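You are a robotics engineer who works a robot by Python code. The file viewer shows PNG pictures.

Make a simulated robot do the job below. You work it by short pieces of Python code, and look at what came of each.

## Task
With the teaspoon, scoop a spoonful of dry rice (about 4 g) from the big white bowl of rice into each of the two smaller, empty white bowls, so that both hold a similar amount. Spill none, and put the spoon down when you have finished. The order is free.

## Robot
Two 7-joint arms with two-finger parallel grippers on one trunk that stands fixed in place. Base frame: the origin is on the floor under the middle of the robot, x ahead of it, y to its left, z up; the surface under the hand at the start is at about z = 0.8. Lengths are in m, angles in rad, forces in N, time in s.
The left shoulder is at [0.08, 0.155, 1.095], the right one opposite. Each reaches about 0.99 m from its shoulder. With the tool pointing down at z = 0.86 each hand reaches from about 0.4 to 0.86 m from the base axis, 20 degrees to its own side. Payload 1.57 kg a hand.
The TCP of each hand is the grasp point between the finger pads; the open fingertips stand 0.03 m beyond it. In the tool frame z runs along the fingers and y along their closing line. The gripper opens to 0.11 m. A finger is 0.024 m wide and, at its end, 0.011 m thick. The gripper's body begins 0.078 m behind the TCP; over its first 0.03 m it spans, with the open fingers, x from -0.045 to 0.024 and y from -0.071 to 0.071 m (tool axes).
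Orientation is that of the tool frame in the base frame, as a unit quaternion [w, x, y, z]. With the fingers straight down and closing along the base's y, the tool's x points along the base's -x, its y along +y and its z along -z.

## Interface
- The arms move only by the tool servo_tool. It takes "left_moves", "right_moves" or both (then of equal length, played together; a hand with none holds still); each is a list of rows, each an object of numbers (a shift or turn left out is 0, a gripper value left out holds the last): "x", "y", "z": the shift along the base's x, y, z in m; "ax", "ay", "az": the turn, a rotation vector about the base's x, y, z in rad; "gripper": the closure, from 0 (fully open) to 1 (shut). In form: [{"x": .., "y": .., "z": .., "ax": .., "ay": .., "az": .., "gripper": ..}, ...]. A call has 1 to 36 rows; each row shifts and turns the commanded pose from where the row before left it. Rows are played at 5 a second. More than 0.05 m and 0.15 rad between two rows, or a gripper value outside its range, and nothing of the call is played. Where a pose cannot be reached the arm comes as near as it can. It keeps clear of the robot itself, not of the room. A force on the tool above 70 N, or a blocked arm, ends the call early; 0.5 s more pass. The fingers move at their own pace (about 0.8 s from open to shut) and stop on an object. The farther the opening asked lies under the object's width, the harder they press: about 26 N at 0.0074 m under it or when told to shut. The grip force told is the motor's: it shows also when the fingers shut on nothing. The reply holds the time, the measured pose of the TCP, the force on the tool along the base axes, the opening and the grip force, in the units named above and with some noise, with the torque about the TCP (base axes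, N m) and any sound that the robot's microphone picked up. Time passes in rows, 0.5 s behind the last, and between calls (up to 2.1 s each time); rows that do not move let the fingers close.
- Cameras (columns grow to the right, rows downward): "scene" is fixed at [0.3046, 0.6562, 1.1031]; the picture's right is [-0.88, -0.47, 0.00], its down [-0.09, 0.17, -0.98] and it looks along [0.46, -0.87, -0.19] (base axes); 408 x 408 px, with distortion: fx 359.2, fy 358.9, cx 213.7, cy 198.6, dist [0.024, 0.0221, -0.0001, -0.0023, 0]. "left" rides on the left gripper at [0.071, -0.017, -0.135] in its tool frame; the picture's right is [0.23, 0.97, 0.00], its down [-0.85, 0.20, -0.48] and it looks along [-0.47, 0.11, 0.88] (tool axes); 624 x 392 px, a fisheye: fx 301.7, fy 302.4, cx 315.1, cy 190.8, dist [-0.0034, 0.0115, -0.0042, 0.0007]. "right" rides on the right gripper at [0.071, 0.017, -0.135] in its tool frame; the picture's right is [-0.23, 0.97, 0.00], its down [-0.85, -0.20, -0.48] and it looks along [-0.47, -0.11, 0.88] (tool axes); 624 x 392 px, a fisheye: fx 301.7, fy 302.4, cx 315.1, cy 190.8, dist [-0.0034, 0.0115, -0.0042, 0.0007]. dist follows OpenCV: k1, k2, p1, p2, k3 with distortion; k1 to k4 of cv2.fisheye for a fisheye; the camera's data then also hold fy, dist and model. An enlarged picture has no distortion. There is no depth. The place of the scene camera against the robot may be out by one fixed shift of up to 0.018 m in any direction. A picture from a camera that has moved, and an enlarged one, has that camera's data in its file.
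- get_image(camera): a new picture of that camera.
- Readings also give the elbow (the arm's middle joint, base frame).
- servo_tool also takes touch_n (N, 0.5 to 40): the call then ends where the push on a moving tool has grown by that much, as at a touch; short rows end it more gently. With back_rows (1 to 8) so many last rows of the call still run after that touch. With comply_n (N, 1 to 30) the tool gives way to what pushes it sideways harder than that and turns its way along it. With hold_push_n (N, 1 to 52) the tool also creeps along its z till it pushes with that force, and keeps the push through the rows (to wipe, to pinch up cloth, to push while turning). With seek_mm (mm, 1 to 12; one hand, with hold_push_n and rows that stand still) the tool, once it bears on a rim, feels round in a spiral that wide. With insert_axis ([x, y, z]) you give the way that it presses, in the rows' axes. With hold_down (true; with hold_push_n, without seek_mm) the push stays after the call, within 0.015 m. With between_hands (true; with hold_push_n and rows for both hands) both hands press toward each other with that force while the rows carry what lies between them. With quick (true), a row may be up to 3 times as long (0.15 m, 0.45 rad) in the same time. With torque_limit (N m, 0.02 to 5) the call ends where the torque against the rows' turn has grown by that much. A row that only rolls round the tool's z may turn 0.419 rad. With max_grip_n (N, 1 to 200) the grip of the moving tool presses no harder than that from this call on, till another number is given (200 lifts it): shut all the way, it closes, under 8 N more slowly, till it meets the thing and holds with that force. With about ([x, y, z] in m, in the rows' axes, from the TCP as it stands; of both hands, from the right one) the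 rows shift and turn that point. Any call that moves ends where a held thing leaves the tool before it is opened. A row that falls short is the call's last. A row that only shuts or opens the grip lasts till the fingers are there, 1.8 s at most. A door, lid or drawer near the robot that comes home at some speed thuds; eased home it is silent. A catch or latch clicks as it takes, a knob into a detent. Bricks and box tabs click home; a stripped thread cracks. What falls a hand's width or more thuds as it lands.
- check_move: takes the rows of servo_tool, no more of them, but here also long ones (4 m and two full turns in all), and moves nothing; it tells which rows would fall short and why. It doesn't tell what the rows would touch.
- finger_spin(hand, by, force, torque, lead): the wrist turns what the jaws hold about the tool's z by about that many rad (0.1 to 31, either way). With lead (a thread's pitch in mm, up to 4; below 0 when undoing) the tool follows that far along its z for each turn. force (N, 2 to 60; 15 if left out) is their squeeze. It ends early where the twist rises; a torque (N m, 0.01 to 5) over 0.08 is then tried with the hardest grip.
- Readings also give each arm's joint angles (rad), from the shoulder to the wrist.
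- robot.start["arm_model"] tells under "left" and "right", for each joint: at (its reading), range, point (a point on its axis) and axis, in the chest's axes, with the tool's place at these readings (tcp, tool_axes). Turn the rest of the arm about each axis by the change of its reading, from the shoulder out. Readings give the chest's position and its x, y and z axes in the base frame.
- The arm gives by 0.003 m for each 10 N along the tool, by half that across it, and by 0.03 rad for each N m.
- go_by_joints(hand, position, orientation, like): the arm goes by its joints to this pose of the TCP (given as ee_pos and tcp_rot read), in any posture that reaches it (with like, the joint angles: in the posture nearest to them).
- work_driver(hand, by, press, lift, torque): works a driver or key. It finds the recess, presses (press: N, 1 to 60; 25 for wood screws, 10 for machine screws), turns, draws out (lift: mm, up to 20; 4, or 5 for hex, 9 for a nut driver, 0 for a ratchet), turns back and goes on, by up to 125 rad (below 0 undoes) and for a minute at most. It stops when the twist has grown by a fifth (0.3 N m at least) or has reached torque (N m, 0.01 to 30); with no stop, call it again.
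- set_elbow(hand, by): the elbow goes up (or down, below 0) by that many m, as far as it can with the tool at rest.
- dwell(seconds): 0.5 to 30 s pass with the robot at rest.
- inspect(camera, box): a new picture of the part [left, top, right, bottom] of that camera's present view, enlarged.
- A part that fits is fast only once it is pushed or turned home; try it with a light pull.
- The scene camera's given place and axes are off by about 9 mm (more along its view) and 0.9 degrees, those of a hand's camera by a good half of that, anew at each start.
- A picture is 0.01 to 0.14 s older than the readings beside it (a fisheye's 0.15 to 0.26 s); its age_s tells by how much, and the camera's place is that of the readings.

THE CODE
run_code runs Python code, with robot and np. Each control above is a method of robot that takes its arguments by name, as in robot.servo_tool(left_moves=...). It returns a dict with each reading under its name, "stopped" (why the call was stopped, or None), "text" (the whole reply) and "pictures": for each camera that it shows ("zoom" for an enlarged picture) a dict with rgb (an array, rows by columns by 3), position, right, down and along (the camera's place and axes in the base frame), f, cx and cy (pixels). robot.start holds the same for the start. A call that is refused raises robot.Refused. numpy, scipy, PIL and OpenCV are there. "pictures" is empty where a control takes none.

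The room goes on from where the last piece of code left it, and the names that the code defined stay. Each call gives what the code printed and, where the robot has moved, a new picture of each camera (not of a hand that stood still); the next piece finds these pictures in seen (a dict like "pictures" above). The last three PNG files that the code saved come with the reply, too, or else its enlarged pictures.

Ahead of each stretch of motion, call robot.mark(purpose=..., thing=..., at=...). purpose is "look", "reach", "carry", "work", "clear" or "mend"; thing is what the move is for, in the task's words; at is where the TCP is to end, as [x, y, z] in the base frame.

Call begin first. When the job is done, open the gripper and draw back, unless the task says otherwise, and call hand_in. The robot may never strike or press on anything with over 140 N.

Request:
begin()

```text
The code runs in /workdir/runs/start0.
time_s: 0.0
left_ee_pos: [0.553, 0.1798, 1.0397]
left_tcp_rot: [0.0, 0.0, 1.0, 0.001]
left_wrist_force: [-0.3, 0.7, 0.0]
left_ft_torque: [0.0, 0.02, 0.0]
left_width: 0.11
left_grasp_force: 0.0
left_joint angles: [-0.099, 0.328, -0.105, 1.857, -0.154, 0.962, 0.089]
left_elbow: [0.2424, 0.2011, 1.4519]
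right_ee_pos: [0.5388, -0.3509, 1.0648]
right_tcp_rot: [-0.001, -0.001, 1.0, 0.0]
right_wrist_force: [0.8, 0.5, 0.3]
right_ft_torque: [0.0, -0.02, -0.01]
right_width: 0.1101
right_grasp_force: 0.1
right_joint angles: [0.335, 0.3, -0.003, 1.731, -0.171, 1.061, -0.26]
right_elbow: [0.2242, -0.265, 1.4435]
chest position: [0.0838, -0.0011, 1.0945]
chest axes: [[1.0, 0.0004, -0.0031], [-0.0004, 1.0, 0.0004], [0.0031, -0.0004, 1.0]]
at 0 s; pictures: scene, right, left
```

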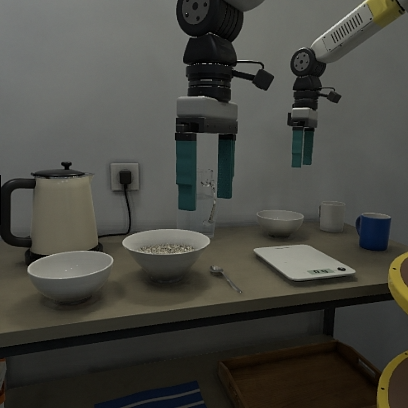

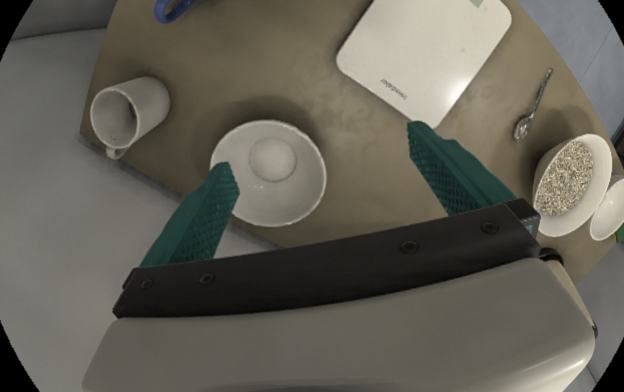

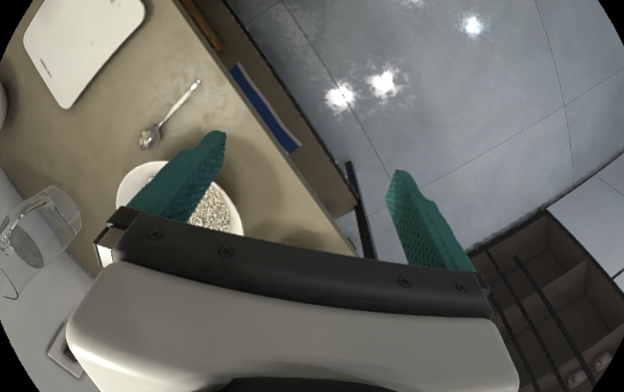

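```python
import numpy as np, cv2
from PIL import Image
S=robot.start
print(S.keys())
for c,p in S['pictures'].items():
    print(c,{k:(v if k!='rgb' else v.shape) for k,v in p.items()})
print(S['arm_model'])
for c in ['scene','left','right']:
    im=Image.fromarray(S['pictures'][c]['rgb']); im=im.resize((im.width*3,im.height*3),Image.LANCZOS); im.save(f's_{c}.png')
```

```text
dict_keys(['stopped', 'text', 'time_s', 'left_ee_pos', 'left_tcp_rot', 'left_wrist_force', 'left_ft_torque', 'left_width', 'left_grasp_force', 'left_joint angles', 'left_elbow', 'right_ee_pos', 'right_tcp_rot', 'right_wrist_force', 'right_ft_torque', 'right_width', 'right_grasp_force', 'right_joint angles', 'right_elbow', 'chest position', 'chest axes', 'pictures', 'arm_model'])
scene {'position': array([0.3046, 0.6562, 1.1031]), 'right': array([-0.8816, -0.472 ,  0.    ]), 'down': array([-0.0902,  0.1686, -0.9816]), 'along': array([ 0.4633, -0.8653, -0.1912]), 'f': 359.2, 'cx': 213.7, 'cy': 198.6, 'fy': 358.9, 'dist': array([ 0.024 ,  0.0221, -0.0001, -0.0023,  0.    ]), 'model': 'radial', 'age_s': 0.015, 'rgb': (408, 408, 3)}
right {'position': array([ 0.4679, -0.3354,  1.2007]), 'right': array([ 0.2267,  0.974 , -0.0025]), 'down': array([ 0.8561, -0.1981,  0.4773]), 'along': array([ 0.4643, -0.1103, -0.8787]), 'f': 301.7, 'cx': 315.1, 'cy': 190.8, 'fy': 302.4, 'dist': array([-0.0034,  0.0115, -0.0042,  0.0007]), 'model': 'fisheye', 'age_s': 0.199, 'rgb': (392, 624, 3)}
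left {'position': array([0.4813, 0.1624, 1.1758]), 'right': array([-0.2263,  0.9741,  0.002 ]), 'down': array([0.8555, 0.1977, 0.4785]), 'along': array([ 0.4656,  0.11  , -0.8781]), 'f': 301.7, 'cx': 315.1, 'cy': 190.8, 'fy': 302.4, 'dist': array([-0.0034,  0.0115, -0.0042,  0.0007]), 'model': 'fisheye', 'age_s': 0.167, 'rgb': (392, 624, 3)}
{'left': {'at': [-0.09896, 0.32742, -0.10489, 1.85738, -0.15429, 0.96185, 0.08831], 'range': [[-2.25147, 2.25147], [-1.46608, 2.05949], [-2.56563, 2.56563], [0.03491, 2.56563], [-2.86234, 2.86234], [-2.00713, 2.00713], [-3.00197, 3.00197]], 'point': [[-0.0029, 0.1315, -0.1478], [-0.0034, 0.1554, 0.0003], [0.034, 0.1695, 0.111], [0.1576, 0.2009, 0.3571], [0.2709, 0.1968, 0.3253], [0.4649, 0.1797, 0.191], [0.4652, 0.1797, 0.121]], 'axis': [[-0.003, 0.1597, 0.9872], [0.0992, 0.9823, -0.1586], [-0.3172, -0.1198, -0.9407], [-0.0001, 0.992, -0.1263], [-0.82, 0.0722, 0.5677], [0.0878, 0.9961, 0.0001], [-0.0052, 0.0004, 1.0]], 'slides': [False, False, False, False, False, False, False], 'tcp': [0.4661, 0.1797, -0.052], 'tool_axes': [[-1.0, -0.0003, -0.0052], [-0.0003, 1.0, -0.0004], [0.0052, -0.0004, -1.0]]}, 'right': {'at': [0.33475, 0.30107, -0.00401, 1.73049, -0.17087, 1.06064, -0.25918], 'range': [[-2.25147, 2.25147], [-1.46608, 2.05949], [-2.56563, 2.56563], [0.03491, 2.56563], [-2.86234, 2.86234], [-2.00713, 2.00713], [-3.00197, 3.00197]], 'point': [[-0.0029, -0.1307, -0.1477], [-0.0034, -0.1546, 0.0004], [0.0293, -0.1837, 0.1096], [0.1401, -0.2621, 0.3514], [0.2504, -0.298, 0.3307], [0.4505, -0.3509, 0.2163], [0.4509, -0.3509, 0.1463]], 'axis': [[0.003, 0.1589, -0.9873], [0.328, 0.9325, 0.1511], [0.2772, -0.2479, 0.9283], [0.3316, 0.9315, 0.1498], [0.8462, -0.2235, -0.4838], [0.2558, 0.9667, 0.001], [0.0052, -0.0004, -1.0]], 'slides':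 [False, False, False, False, False, False, False], 'tcp': [0.4518, -0.351, -0.0267], 'tool_axes': [[-1.0, -0.0005, -0.0052], [-0.0005, 1.0, -0.0004], [0.0052, -0.0004, -1.0]]}}
at 0 s; pictures: s_scene.png, s_left.png, s_right.png
```

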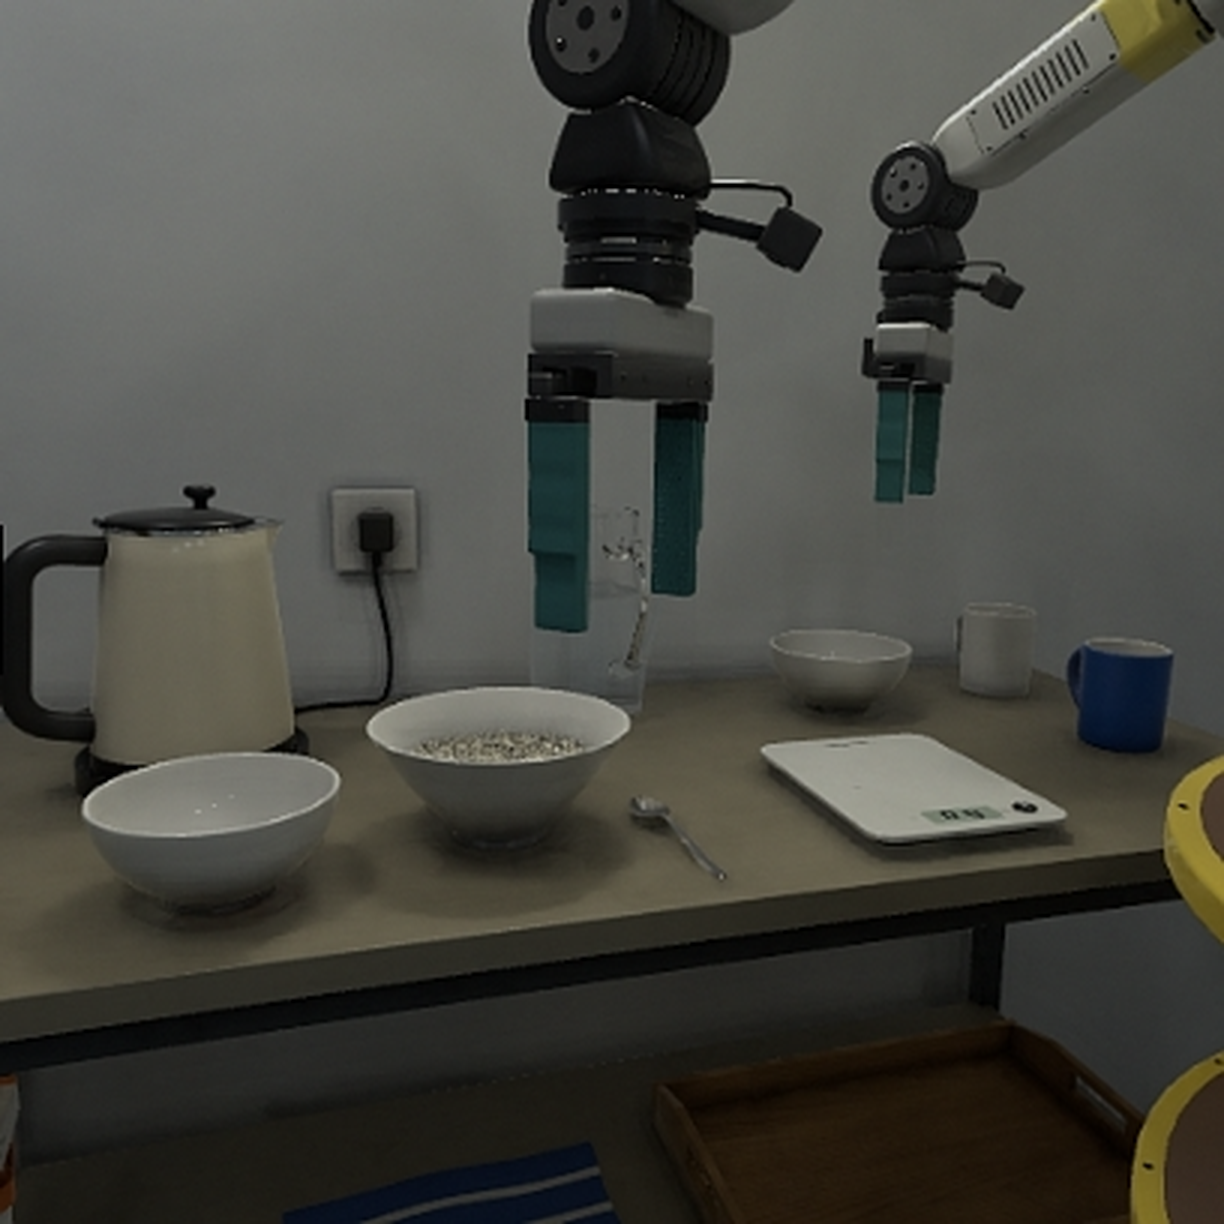

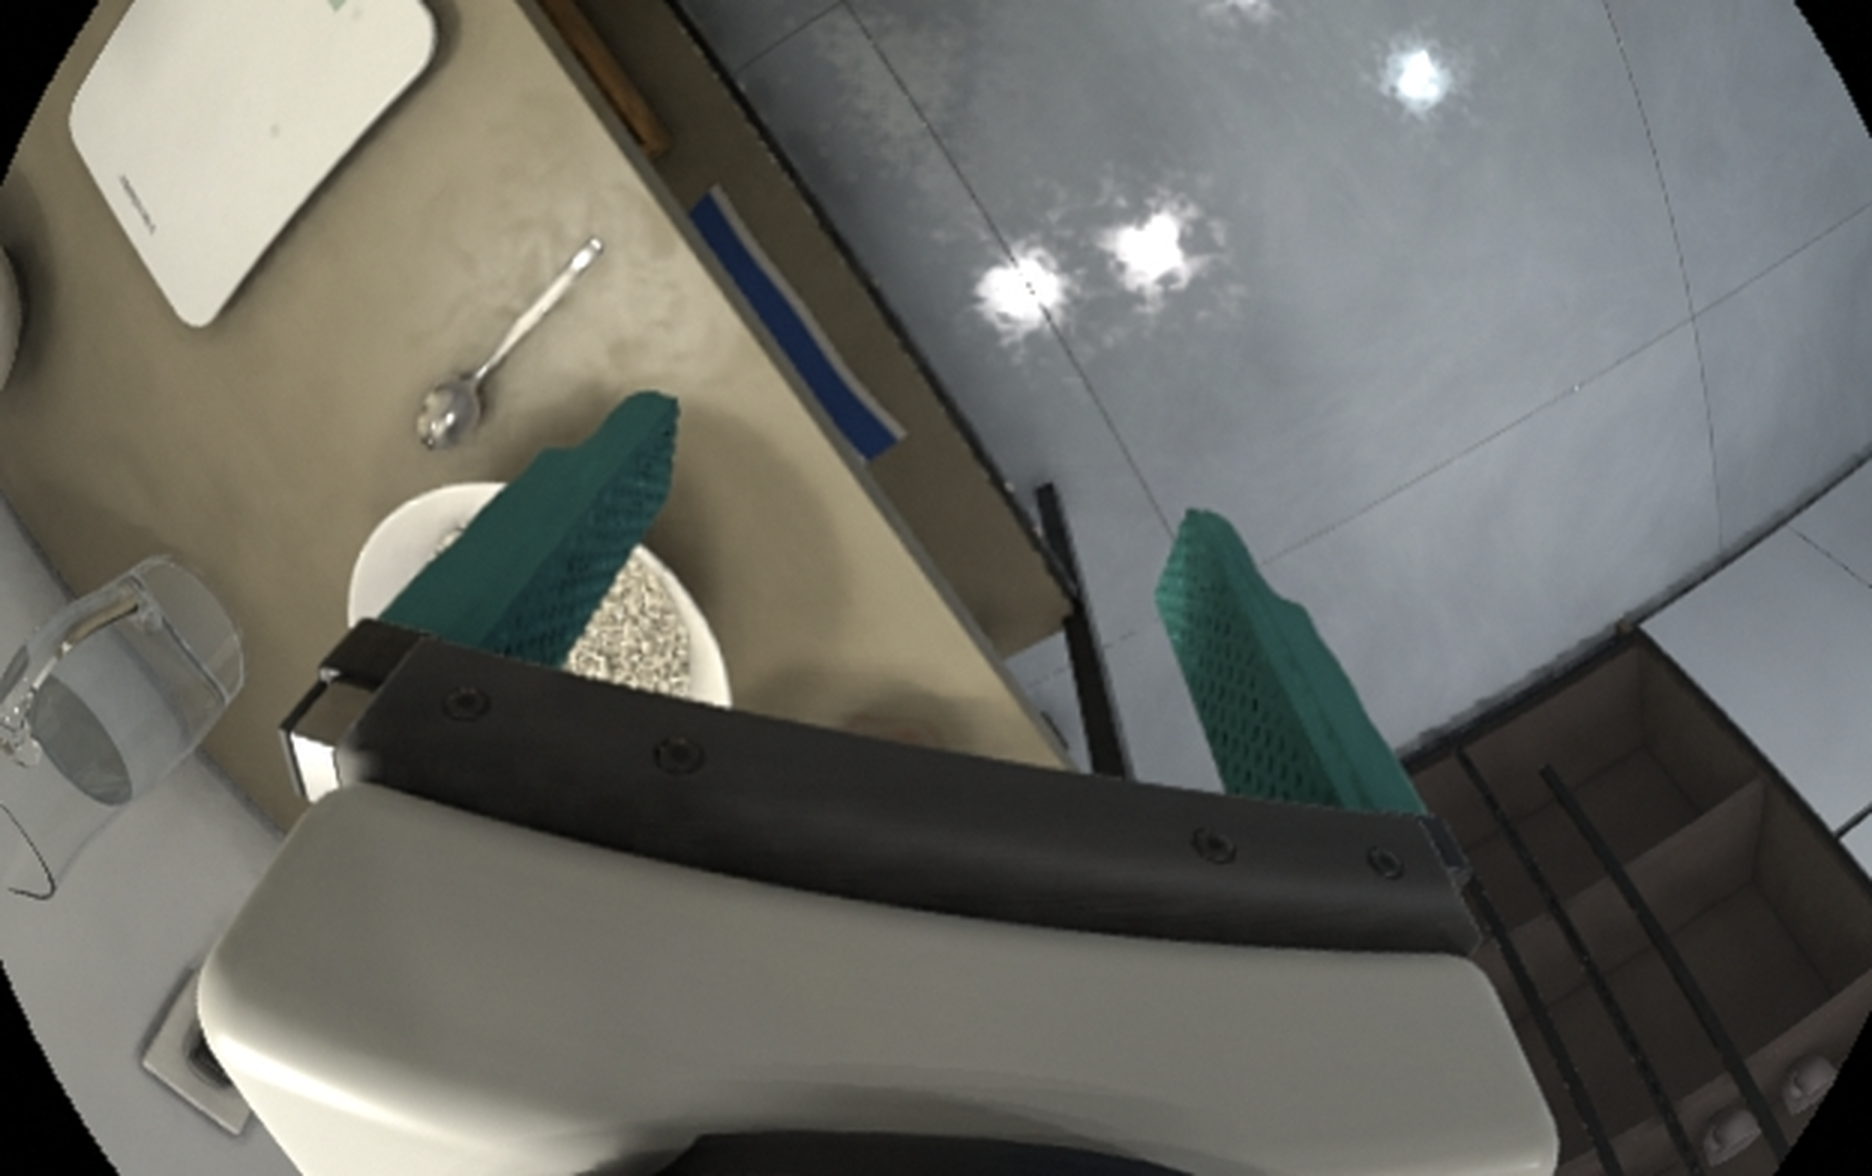

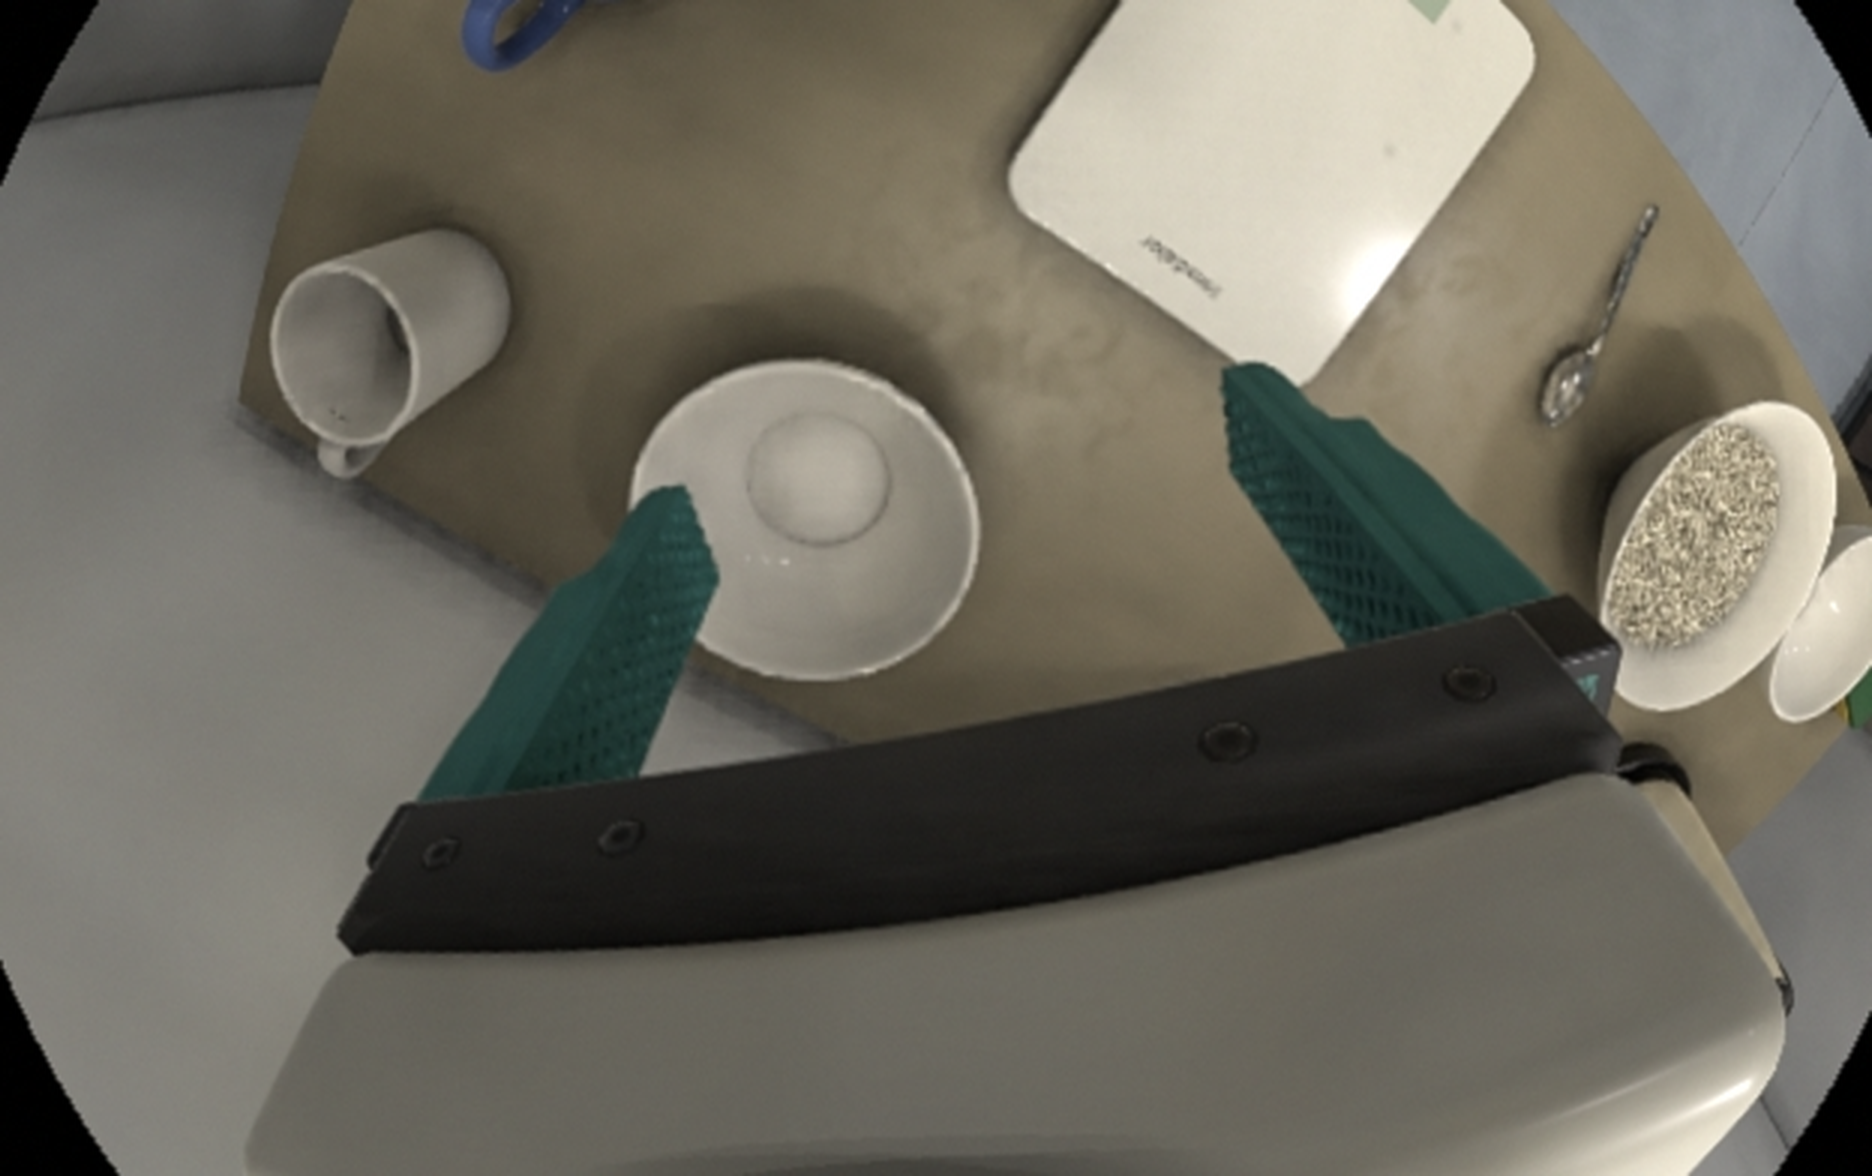

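```python
Z={}
def zoom(name,cam,box):
    r=robot.inspect(camera=cam,box=box)
    p=r['pictures']['zoom']; Z[name]=p
    Image.fromarray(p['rgb']).save(name+'.png')
    print(name,{k:(v if k!='rgb' else v.shape) for k,v in p.items()})
    return p
zoom('sp_s','scene',[195,245,265,315])
zoom('sp_l','left',[125,68,215,158])
zoom('sp_r','right',[490,60,580,150])
```

```text
sp_s {'position': array([0.3046, 0.6562, 1.1031]), 'right': array([-0.8816, -0.472 ,  0.    ]), 'down': array([-0.0902,  0.1686, -0.9816]), 'along': array([ 0.4633, -0.8653, -0.1912]), 'f': 2094.0, 'cx': 108.8, 'cy': -270.0, 'age_s': 0.015, 'rgb': (408, 408, 3)}
sp_l {'position': array([0.4813, 0.1624, 1.1758]), 'right': array([-0.2263,  0.9741,  0.002 ]), 'down': array([0.8555, 0.1977, 0.4785]), 'along': array([ 0.4656,  0.11  , -0.8781]), 'f': 1434.0, 'cx': 1119.7, 'cy': 753.9, 'age_s': 0.167, 'rgb': (624, 624, 3)}
sp_r {'position': array([ 0.4679, -0.3354,  1.2007]), 'right': array([ 0.2267,  0.974 , -0.0025]), 'down': array([ 0.8561, -0.1981,  0.4773]), 'along': array([ 0.4643, -0.1103, -0.8787]), 'f': 941.1, 'cx': -620.8, 'cy': 690.5, 'age_s': 0.199, 'rgb': (624, 624, 3)}
at 0 s; pictures: sp_s.png, sp_l.png, sp_r.png
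```

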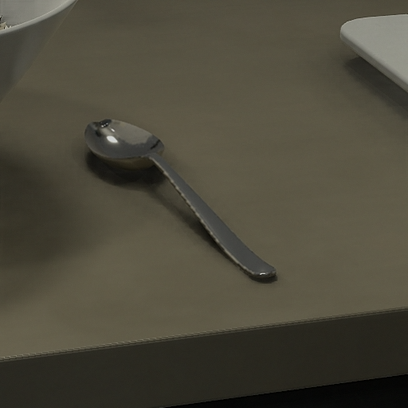

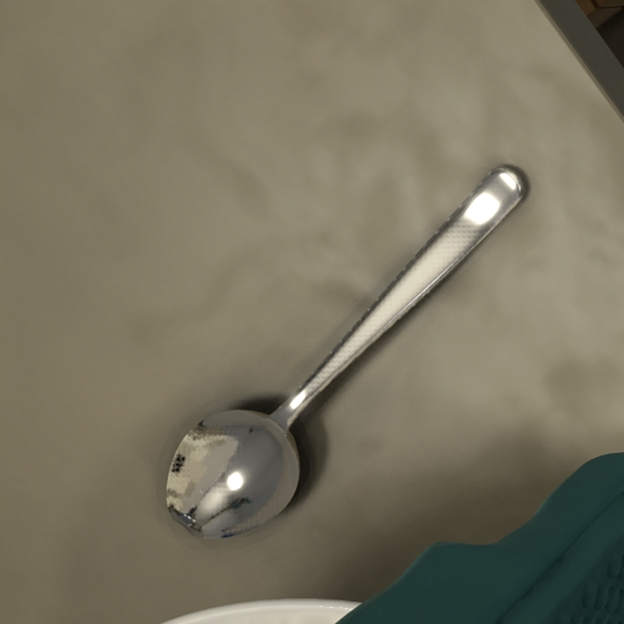

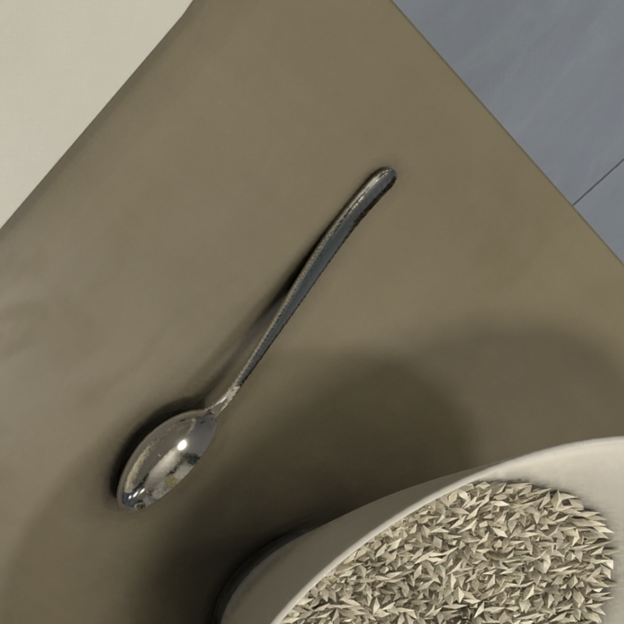

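```python
from scipy.spatial.transform import Rotation as Rot
from scipy.optimize import least_squares
np.set_printoptions(precision=4,suppress=True,linewidth=160)
def camR(p): return np.stack([p['right'],p['down'],p['along']],1)
def ray(p,u,v):
    f=p['f'];fy=p.get('fy',f)
    m=p.get('model')
    K=np.array([[f,0,p['cx']],[0,fy,p['cy']],[0,0,1.]])
    if m=='fisheye':
        x=(u-p['cx'])/f;y=(v-p['cy'])/fy; td=np.hypot(x,y); k=p['dist']; t=td
        for _ in range(20): t=td/(1+k[0]*t**2+k[1]*t**4+k[2]*t**6+k[3]*t**8)
        d=np.array([np.sin(t)*x/td,np.sin(t)*y/td,np.cos(t)])
    elif m=='radial':
        q=cv2.undistortPoints(np.array([[[u,v]]],float),K,np.array(p['dist']))[0,0]; d=np.array([q[0],q[1],1])
    else: d=np.array([(u-p['cx'])/f,(v-p['cy'])/fy,1])
    d=camR(p)@d
    return np.array(p['position']),d/np.linalg.norm(d)
def proj(p,X):
    X=np.atleast_2d(X); c=(X-p['position'])@camR(p)
    f=p['f'];fy=p.get('fy',f);m=p.get('model')
    if m=='fisheye':
        r=np.hypot(c[:,0],c[:,1]); t=np.arctan2(r,c[:,2]);k=p['dist']
        td=t*(1+k[0]*t**2+k[1]*t**4+k[2]*t**6+k[3]*t**8)
        x=td*c[:,0]/r;y=td*c[:,1]/r
    else:
        x=c[:,0]/c[:,2];y=c[:,1]/c[:,2]
        if m=='radial':
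            k1,k2,p1,p2,k3=p['dist'];r2=x*x+y*y;s=1+k1*r2+k2*r2**2+k3*r2**3
            x,y=x*s+2*p1*x*y+p2*(r2+2*x*x),y*s+p1*(r2+2*y*y)+2*p2*x*y
    return np.stack([f*x+p['cx'],fy*y+p['cy']],1)
def tri(obs):
    A=np.zeros((3,3));b=np.zeros(3);rs=[ray(*o) for o in obs]
    for o,d in rs:
        M=np.eye(3)-np.outer(d,d);A+=M;b+=M@o
    X=np.linalg.solve(A,b)
    return X,np.array([np.linalg.norm(np.cross(X-o,d)) for o,d in rs])
def onz(p,u,v,z):
    o,d=ray(p,u,v); return o+d*(z-o[2])/d[2]
for nm,s,l,r in [('end',(268,277),(517,171),(391,169)),('neck',(153,153),(282,417),(215,409)),('tip',(94,123),(183,524),(126,506))]:
    print(nm,tri([(Z['sp_l'],*l),(Z['sp_r'],*r)]),tri([(Z['sp_s'],*s),(Z['sp_l'],*l),(Z['sp_r'],*r)]))
zoom('b_s','scene',[110,195,220,305])
zoom('b_r','right',[515,125,624,245])
zoom('b1_s','scene',[15,220,125,330])
```

```text
end (array([0.5525, 0.0301, 0.8012]), array([0.0031, 0.0031])) (array([0.5601, 0.0369, 0.788 ]), array([0.0137, 0.0113, 0.0091]))
neck (array([ 0.6261, -0.024 ,  0.8096]), array([0.0016, 0.0016])) (array([ 0.6345, -0.0187,  0.7977]), array([0.0118, 0.011 , 0.0065]))
tip (array([ 0.6623, -0.0518,  0.8078]), array([0.0021, 0.0021])) (array([ 0.6732, -0.0462,  0.7936]), array([0.0135, 0.0132, 0.0074]))
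b_s {'position': array([0.3046, 0.6562, 1.1031]), 'right': array([-0.8816, -0.472 ,  0.    ]), 'down': array([-0.0902,  0.1686, -0.9816]), 'along': array([ 0.4633, -0.8653, -0.1912]), 'f': 1333.8, 'cx': 383.9, 'cy': 13.4, 'age_s': 0.015, 'rgb': (408, 408, 3)}
b_r {'position': array([ 0.4679, -0.3354,  1.2007]), 'right': array([ 0.2267,  0.974 , -0.0025]), 'down': array([ 0.8561, -0.1981,  0.4773]), 'along': array([ 0.4643, -0.1103, -0.8787]), 'f': 700.8, 'cx': -546.8, 'cy': 334.8, 'age_s': 0.199, 'rgb': (624, 624, 3)}
b1_s {'position': array([0.3046, 0.6562, 1.1031]), 'right': array([-0.8816, -0.472 ,  0.    ]), 'down': array([-0.0902,  0.1686, -0.9816]), 'along': array([ 0.4633, -0.8653, -0.1912]), 'f': 1338.8, 'cx': 733.4, 'cy': -79.2, 'age_s': 0.015, 'rgb': (408, 408, 3)}
at 0 s; pictures: b_s.png, b_r.png, b1_s.png
```

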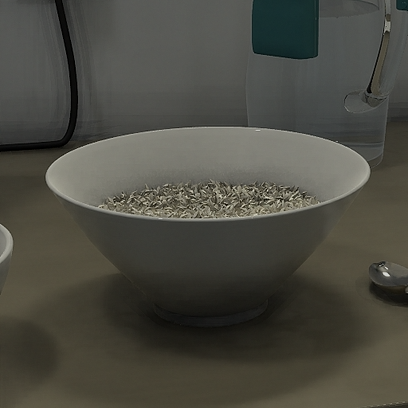

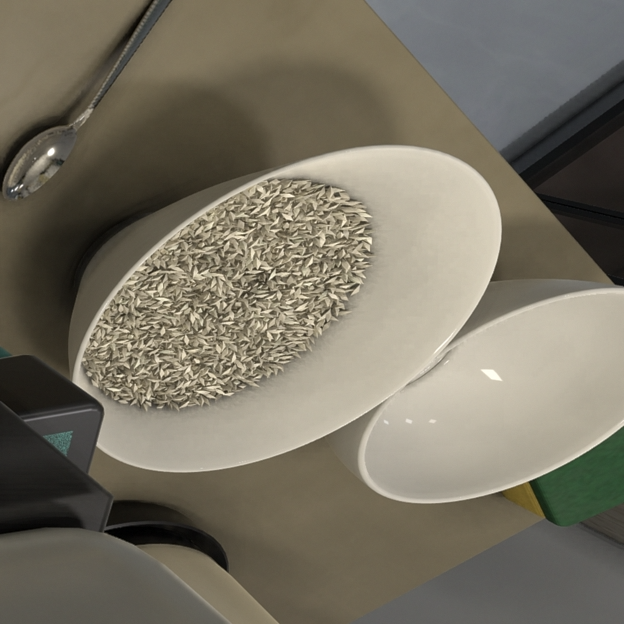

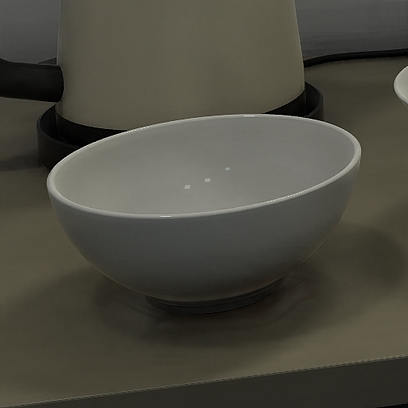

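```python
zoom('b2_s','scene',[245,185,315,255])
zoom('b2_r','right',[200,105,340,245])
zoom('b_l','left',[105,135,255,285])
```

```text
b2_s {'position': array([0.3046, 0.6562, 1.1031]), 'right': array([-0.8816, -0.472 ,  0.    ]), 'down': array([-0.0902,  0.1686, -0.9816]), 'along': array([ 0.4633, -0.8653, -0.1912]), 'f': 2091.6, 'cx': -182.3, 'cy': 79.4, 'age_s': 0.015, 'rgb': (408, 408, 3)}
b2_r {'position': array([ 0.4679, -0.3354,  1.2007]), 'right': array([ 0.2267,  0.974 , -0.0025]), 'down': array([ 0.8561, -0.1981,  0.4773]), 'along': array([ 0.4643, -0.1103, -0.8787]), 'f': 1252.6, 'cx': 517.5, 'cy': 384.9, 'age_s': 0.199, 'rgb': (624, 624, 3)}
b_l {'position': array([0.4813, 0.1624, 1.1758]), 'right': array([-0.2263,  0.9741,  0.002 ]), 'down': array([0.8555, 0.1977, 0.4785]), 'along': array([ 0.4656,  0.11  , -0.8781]), 'f': 933.0, 'cx': 812.3, 'cy': 234.9, 'age_s': 0.167, 'rgb': (624, 624, 3)}
at 0 s; pictures: b2_s.png, b2_r.png, b_l.png
```

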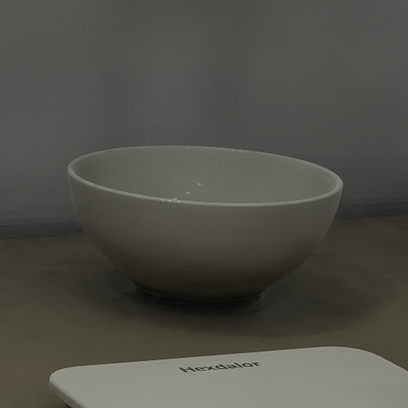

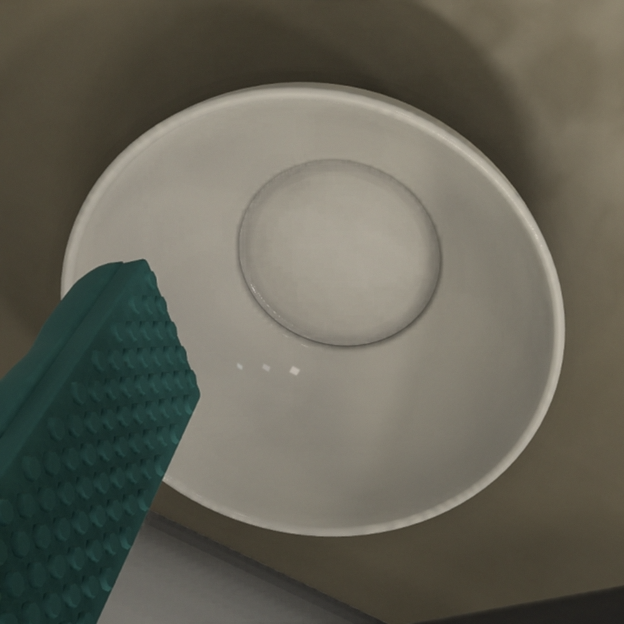

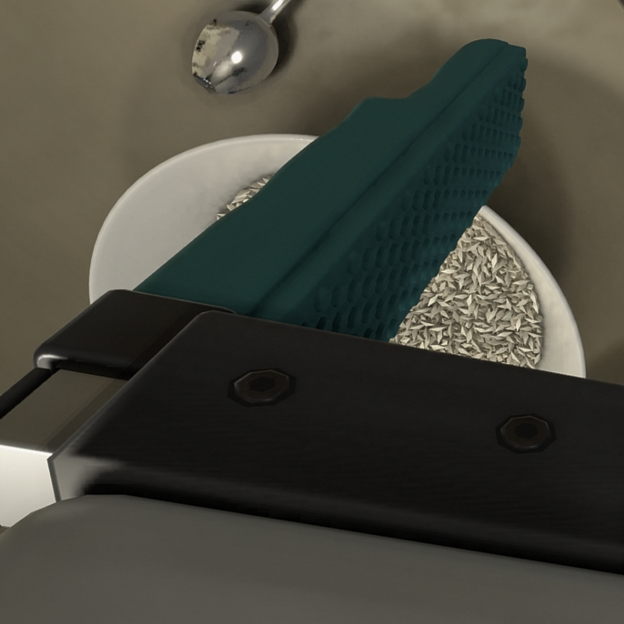

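```python
zoom('fl_s','scene',[155,120,255,220])
zoom('fr_s','scene',[268,105,336,173])
zoom('sc_s','scene',[245,205,365,325])
```

```text
fl_s {'position': array([0.3046, 0.6562, 1.1031]), 'right': array([-0.8816, -0.472 ,  0.    ]), 'down': array([-0.0902,  0.1686, -0.9816]), 'along': array([ 0.4633, -0.8653, -0.1912]), 'f': 1465.5, 'cx': 239.1, 'cy': 320.6, 'age_s': 0.015, 'rgb': (408, 408, 3)}
fr_s {'position': array([0.3046, 0.6562, 1.1031]), 'right': array([-0.8816, -0.472 ,  0.    ]), 'down': array([-0.0902,  0.1686, -0.9816]), 'along': array([ 0.4633, -0.8653, -0.1912]), 'f': 2157.4, 'cx': -326.1, 'cy': 561.5, 'age_s': 0.015, 'rgb': (408, 408, 3)}
sc_s {'position': array([0.3046, 0.6562, 1.1031]), 'right': array([-0.8816, -0.472 ,  0.    ]), 'down': array([-0.0902,  0.1686, -0.9816]), 'along': array([ 0.4633, -0.8653, -0.1912]), 'f': 1223.9, 'cx': -106.7, 'cy': -21.9, 'age_s': 0.015, 'rgb': (408, 408, 3)}
at 0 s; pictures: fl_s.png, fr_s.png, sc_s.png
```

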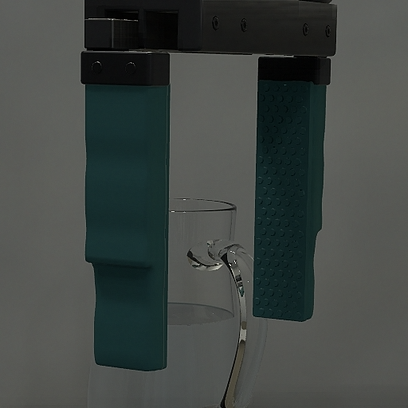

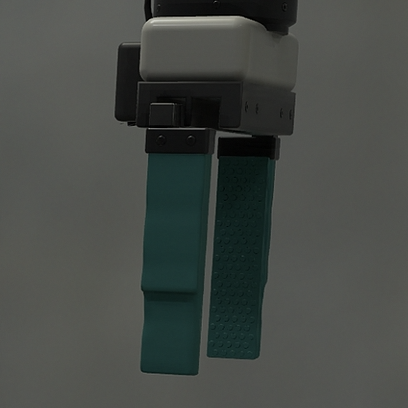

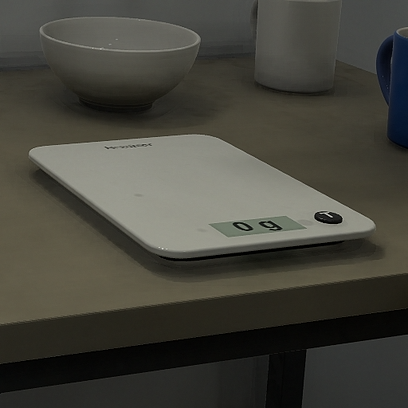

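```python
zoom('sc_r','right',[325,0,525,140])
zoom('sc_l','left',[10,0,160,120])
zoom('jug_s','scene',[150,150,250,250])
```

```text
sc_r {'position': array([ 0.4679, -0.3354,  1.2007]), 'right': array([ 0.2267,  0.974 , -0.0025]), 'down': array([ 0.8561, -0.1981,  0.4773]), 'along': array([ 0.4643, -0.1103, -0.8787]), 'f': 641.6, 'cx': -21.4, 'cy': 658.8, 'age_s': 0.199, 'rgb': (624, 624, 3)}
sc_l {'position': array([0.4813, 0.1624, 1.1758]), 'right': array([-0.2263,  0.9741,  0.002 ]), 'down': array([0.8555, 0.1977, 0.4785]), 'along': array([ 0.4656,  0.11  , -0.8781]), 'f': 331.6, 'cx': 710.9, 'cy': 710.9, 'age_s': 0.167, 'rgb': (624, 624, 3)}
jug_s {'position': array([0.3046, 0.6562, 1.1031]), 'right': array([-0.8816, -0.472 ,  0.    ]), 'down': array([-0.0902,  0.1686, -0.9816]), 'along': array([ 0.4633, -0.8653, -0.1912]), 'f': 1465.5, 'cx': 259.4, 'cy': 198.2, 'age_s': 0.015, 'rgb': (408, 408, 3)}
at 0 s; pictures: sc_r.png, sc_l.png, jug_s.png
```

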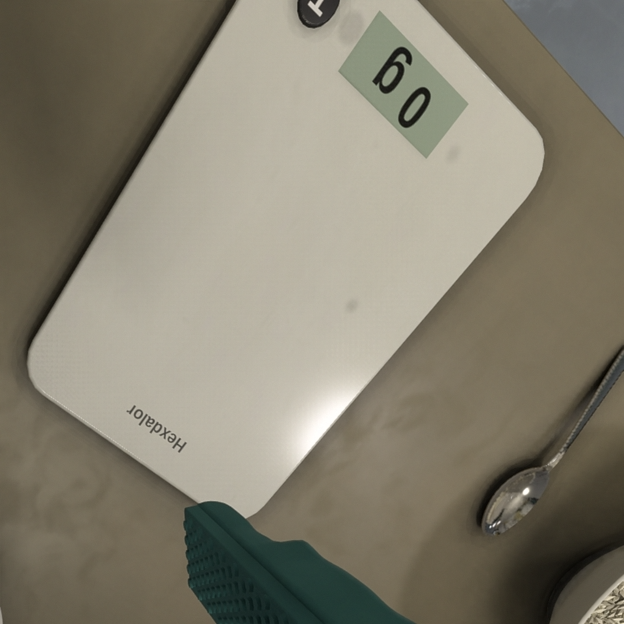

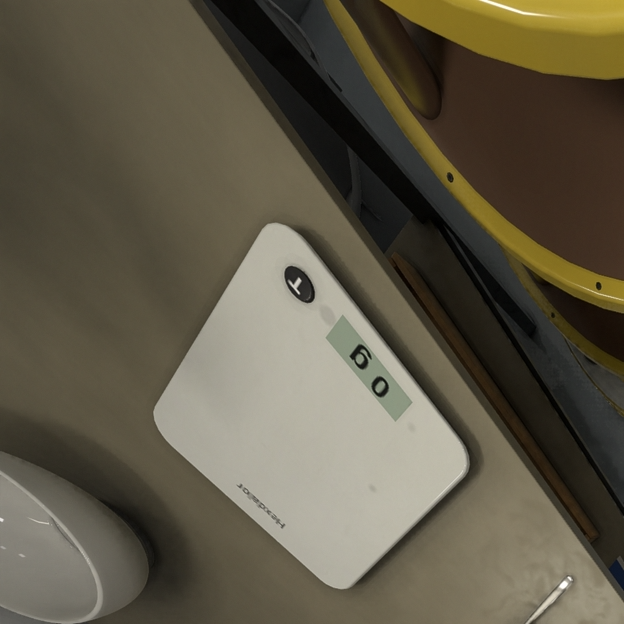

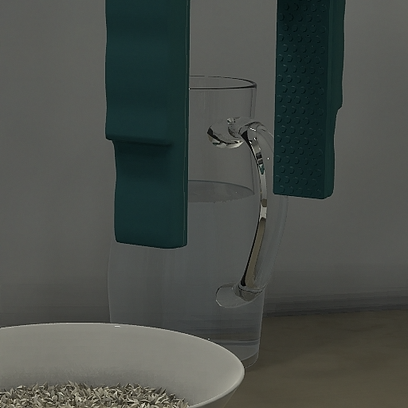

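```python
cam_of=lambda n: n.split('_')[-1][0]
pts={'A':[('sc_r',380,10),('sc_l',343,315),('sc_s',307,229)],
'B':[('sc_r',468,103),('sc_l',412,402),('sc_s',229,237)],
'C':[('sc_r',427,158),('sc_l',396,421),('sc_s',208,224)],
'D':[('sc_r',339,70),('sc_l',326,337),('sc_s',286,216)],
'sp1':[('sc_r',352,305),('sc_l',373,488),('sc_s',139,196)],
'sp2':[('sc_r',453,153),('sc_l',412,427),('sc_s',201,230)],
'H':[('sc_r',181,447),('sc_l',281,524),('sc_s',108,148)],
'r':[('sc_r',131,409),('sc_l',240,486),('sc_s',151,145)],
'end':[('sp_s',268,277),('sp_l',517,171),('sp_r',391,169)],
'neck':[('sp_s',153,153),('sp_l',282,417),('sp_r',215,409)],
'tip':[('sp_s',94,123),('sp_l',183,524),('sp_r',126,506)]}
def q2R(q): return Rot.from_quat([q[1],q[2],q[3],q[0]]).as_matrix()
PL,RL=np.array(S['left_ee_pos']),q2R(S['left_tcp_rot']);PR,RR=np.array(S['right_ee_pos']),q2R(S['right_tcp_rot'])
known=[('fl_s',254,318,PL+RL@[-.012,-.055,.03]),('fl_s',305,321,PL+RL@[.012,-.055,.03]),('fl_s',95,364,PL+RL@[-.012,.066,.03]),('fl_s',157,370,PL+RL@[.012,.066,.03]),
('fr_s',208,356,PR+RR@[-.012,-.055,.03]),('fr_s',256,359,PR+RR@[.012,-.055,.03]),('fr_s',141,372,PR+RR@[-.012,.066,.03]),('fr_s',196,376,PR+RR@[.012,.066,.03])]
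for n,u,v,X in known: print(n,u,v,proj(Z[n],X))
rims={'big':{'b_s':[(46,177),(370,170),(210,127),(120,135),(300,133),(200,223),(100,210),(320,205)],
'b_r':[(390,146),(501,230),(470,320),(390,397),(180,471),(100,450),(75,370),(150,250),(260,175)],
'b_l':[(90,285),(130,185),(260,134),(315,137),(490,210),(555,280),(585,375)]},
's1':{'b1_s':[(47,183),(361,150),(250,114),(130,131),(160,218),(300,196)],'b_r':[(358,465),(430,503),(540,478),(620,430),(600,288),(500,315),(400,390)]},
's2':{'b2_s':[(68,170),(343,185),(180,146),(230,207),(120,194),(290,158)],'b2_r':[(300,85),(565,325),(330,537),(62,280),(165,485),(480,150),(130,147),(510,465)]}}
def adj(p,e):
    q=dict(p);R=Rot.from_rotvec(e[3:6]).as_matrix()
    q['position']=p['position']+e[:3]
    for k in('right','down','along'): q[k]=R@p[k]
    return q
th=np.linspace(0,2*np.pi,720)
def circ(c): return np.stack([c[0]+c[3]*np.cos(th),c[1]+c[3]*np.sin(th),c[2]+0*th],1)
def cdist(p,c,uv):
    P=proj(p,circ(c));out=[]
    for w in uv:
        i=np.argmin(np.sum((P[:-1]-w)**2,1));t=P[i+1]-P[i-1 if i else -2];t/=np.linalg.norm(t)
        d=np.array(w)-P[i];out.append(t[0]*d[1]-t[1]*d[0])
    return out
names=list(pts)
def unpack(x):
    E={'s':x[0:6],'l':x[6:12],'r':x[12:18]};X=x[18:18+3*len(names)].reshape(-1,3);C=x[18+3*len(names):].reshape(-1,4);return E,X,C
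def res(x):
    E,X,C=unpack(x);r=[]
    r+=list(E['s']/[.008,.008,.008,.01,.01,.01]);r+=list(E['l']/[.003,.003,.003,.006,.006,.006]);r+=list(E['r']/[.003,.003,.003,.006,.006,.006])
    for i,n in enumerate(names):
        for z,u,v in pts[n]: r+=list((proj(adj(Z[z],E[cam_of(z)]),X[i])[0]-(u,v))/(3 if z[:2]=='sp' else 1.2))
    for z,u,v,P in known: r+=list((proj(adj(Z[z],E['s']),P)[0]-(u,v))/4)
    for i,n in enumerate(rims):
        for z,uv in rims[n].items(): r+=list(np.array(cdist(adj(Z[z],E[cam_of(z)]),C[i],uv))/2)
    r+=list((X[:8,2]-X[:8,2].mean())/.0005)
    return np.array(r)
x0=np.r_[np.zeros(18),np.concatenate([tri([(Z[z],u,v) for z,u,v in pts[n]])[0] for n in names]),[.72,.07,.87,.085],[.77,.24,.86,.07],[.69,-.4,.86,.07]]
sol=least_squares(res,x0,x_scale=.01,loss='soft_l1');E,X,C=unpack(sol.x)
print(E);print(dict(zip(names,X)));print(C);print(np.round(sol.fun,1))
```

```text
fl_s 254 318 [[291.0872 268.4687]]
fl_s 305 321 [[344.8801 272.8845]]
fl_s 95 364 [[132.5359 317.2755]]
fl_s 157 370 [[194.3544 323.775 ]]
fr_s 208 356 [[259.9887 284.7307]]
fr_s 256 359 [[310.4136 286.1631]]
fr_s 141 372 [[194.8452 300.7179]]
fr_s 196 376 [[250.175  302.5024]]
{'s': array([-0.0055,  0.0028,  0.0082, -0.0275,  0.0097, -0.0156]), 'l': array([-0.0016,  0.0005,  0.008 , -0.0025, -0.0004, -0.0062]), 'r': array([ 0.0038,  0.0001,  0.0003, -0.0029, -0.0033, -0.0016])}
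{'A': array([ 0.4008, -0.1408,  0.8192]), 'B': array([ 0.4426, -0.0998,  0.8193]), 'C': array([ 0.4594, -0.116 ,  0.8192]), 'D': array([ 0.4171, -0.1576,  0.8192]), 'sp1': array([ 0.5147, -0.1475,  0.8189]), 'sp2': array([ 0.4605, -0.1039,  0.819 ]), 'H': array([ 0.566 , -0.2402,  0.8193]), 'r': array([ 0.5394, -0.2654,  0.8191]), 'end': array([0.5549, 0.0266, 0.8026]), 'neck': array([ 0.6276, -0.0286,  0.8133]), 'tip': array([ 0.6645, -0.0565,  0.8112])}
[[ 0.7317  0.0313  0.8851  0.0938]
 [ 0.8304  0.1994  0.8677  0.0744]
 [ 0.6182 -0.4327  0.8685  0.074 ]]
[-0.7  0.4  1.  -2.8  1.  -1.6 -0.5  0.2  2.7 -0.4 -0.1 -1.   1.3  0.   0.1 -0.5 -0.6 -0.3 -0.   0.2  0.4 -0.5 -0.  -0.1 -0.2  0.   0.3 -0.6 -0.5  0.1 -0.1
 -0.2 -0.1  0.3 -0.1  0.2 -0.1 -0.2  0.   0.1 -0.2  0.1  0.2 -0.1 -0.3 -0.1 -0.2 -0.5  0.4  0.4 -0.3  0.1  0.6  0.1 -0.4 -0.4  0.3  0.7  0.1 -0.1  0.1  0.
 -0.2 -0.6 -0.6  0.1  0.7 -0.   0.1  0.2  0.   0.2 -0.3  1.1 -0.8  0.4  0.3 -0.7  2.  -0.4  0.6  0.2 -0.3  0.4 -0.  -0.6  0.4  0.  -0.2  0.1 -0.5  0.6 -0.2
 -0.2  0.2 -0.3  0.3 -0.2  0.  -0.4 -0.2 -0.   0.1  0.6  0.5  1.4 -0.  -0.2 -0.7 -0.3  1.2  0.1 -1.6  0.1 -0.1  0.2  0.9 -0.4  0.6  0.1 -0.6 -0.4  0.3  0.2
 -0.2 -0.3  0.4 -0.3  0.1  0.2  0.9 -1.   0.4  0.4 -0.2  0.9 -1.6 -0.  -0.3  0.5  0.6  0.1  0.4  0.  -0.2 -0.2  0.2  1.   1.4 -1.1 -0.6  0.1  0.2  0.1  0.2
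 -0.5 -0.2  0.2 -0.1]
at 0 s; pictures: none, as the robot has not moved
```

```python
A=lambda n: adj(Z[n],E[cam_of(n)])
SP={c:adj(S['pictures'][c],E[c[0]]) for c in ['scene','left','right']}
Xd=dict(zip(names,X)); e0,t0=Xd['end'],Xd['tip']
d=t0-e0;d[2]=0;L=np.linalg.norm(d);d/=L;nrm=np.array([-d[1],d[0],0]);print(L,np.degrees(np.arctan2(d[1],d[0])))
def onplane(p,u,v,P0,n):
    o,r=ray(p,u,v);return o+r*((P0-o)@n)/(r@n)
for uv in [(391,169),(372,191),(342,230),(302,288),(262,348),(236,386),(215,409),(126,506)]:
    P=onplane(A('sp_r'),*uv,e0,nrm);print(round((P-e0)@d,4),round(P[2],4))
# rice level
rice={'b_r':[(290,179),(350,195),(374,240),(360,290),(310,345),(240,390),(170,409),(100,398)],'b_s':[(100,205),(140,189),(210,183),(280,187),(318,200)],'b_l':[(222,215),(262,180),(485,220),(530,280),(545,350)]}
f=lambda c: np.concatenate([cdist(A(z),[C[0][0],C[0][1],c[0],c[1]],uv) for z,uv in rice.items()])
s=least_squares(f,[.86,.07],x_scale=.01);print('rice',s.x,np.round(s.fun,1))
print('foot big',onz(A('b_s'),210,328,.8),'s2 floor',[onz(A('b2_r'),*uv,.81) for uv in [(238,245),(441,262),(335,159),(342,346)]])
for n,uv in dict(blue=(374,250),white=(332,232),kettle=(64,268),jug=(197,240),edge1=(0,333),edge2=(388,283)).items(): print(n,onz(SP['scene'],*uv,.8))
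print('jugtop',onz(SP['left'],55,192,.8),onz(SP['left'],78,225,.8))
print('blue handle',onz(SP['right'],163,22,.87),'white',onz(SP['right'],114,118,.89))
```

```text
0.13755588084377154 -37.1613020937118
-0.0002 0.8024
0.0076 0.8022
0.0218 0.8034
0.0436 0.8071
0.0669 0.8116
0.0822 0.8142
0.0921 0.8137
0.1369 0.811
rice [0.856 0.07 ] [-0.5  0.1  2.5  2.3 -1.7 -1.4 -1.1  3.5  0.4  0.2 -2.2 -0.2  0.7 -3.9 -2.3  0.3 -0.4  3.2]
foot big [0.713  0.0591 0.8   ] s2 floor [array([ 0.6066, -0.4651,  0.81  ]), array([ 0.628 , -0.4003,  0.81  ]), array([ 0.5853, -0.4245,  0.81  ]), array([ 0.6509, -0.4423,  0.81  ])]
blue [ 0.3388 -0.432   0.8   ]
white [ 0.477  -0.5742  0.8   ]
kettle [0.97   0.1023 0.8   ]
jug [ 0.8189 -0.2542  0.8   ]
edge1 [0.8292 0.341  0.8   ]
edge2 [ 0.296  -0.1877  0.8   ]
jugtop [ 0.7987 -0.2878  0.8   ] [ 0.865  -0.2392  0.8   ]
blue handle [ 0.3982 -0.4959  0.87  ] white [ 0.4823 -0.5932  0.89  ]
at 0 s; pictures: none, as the robot has not moved
```

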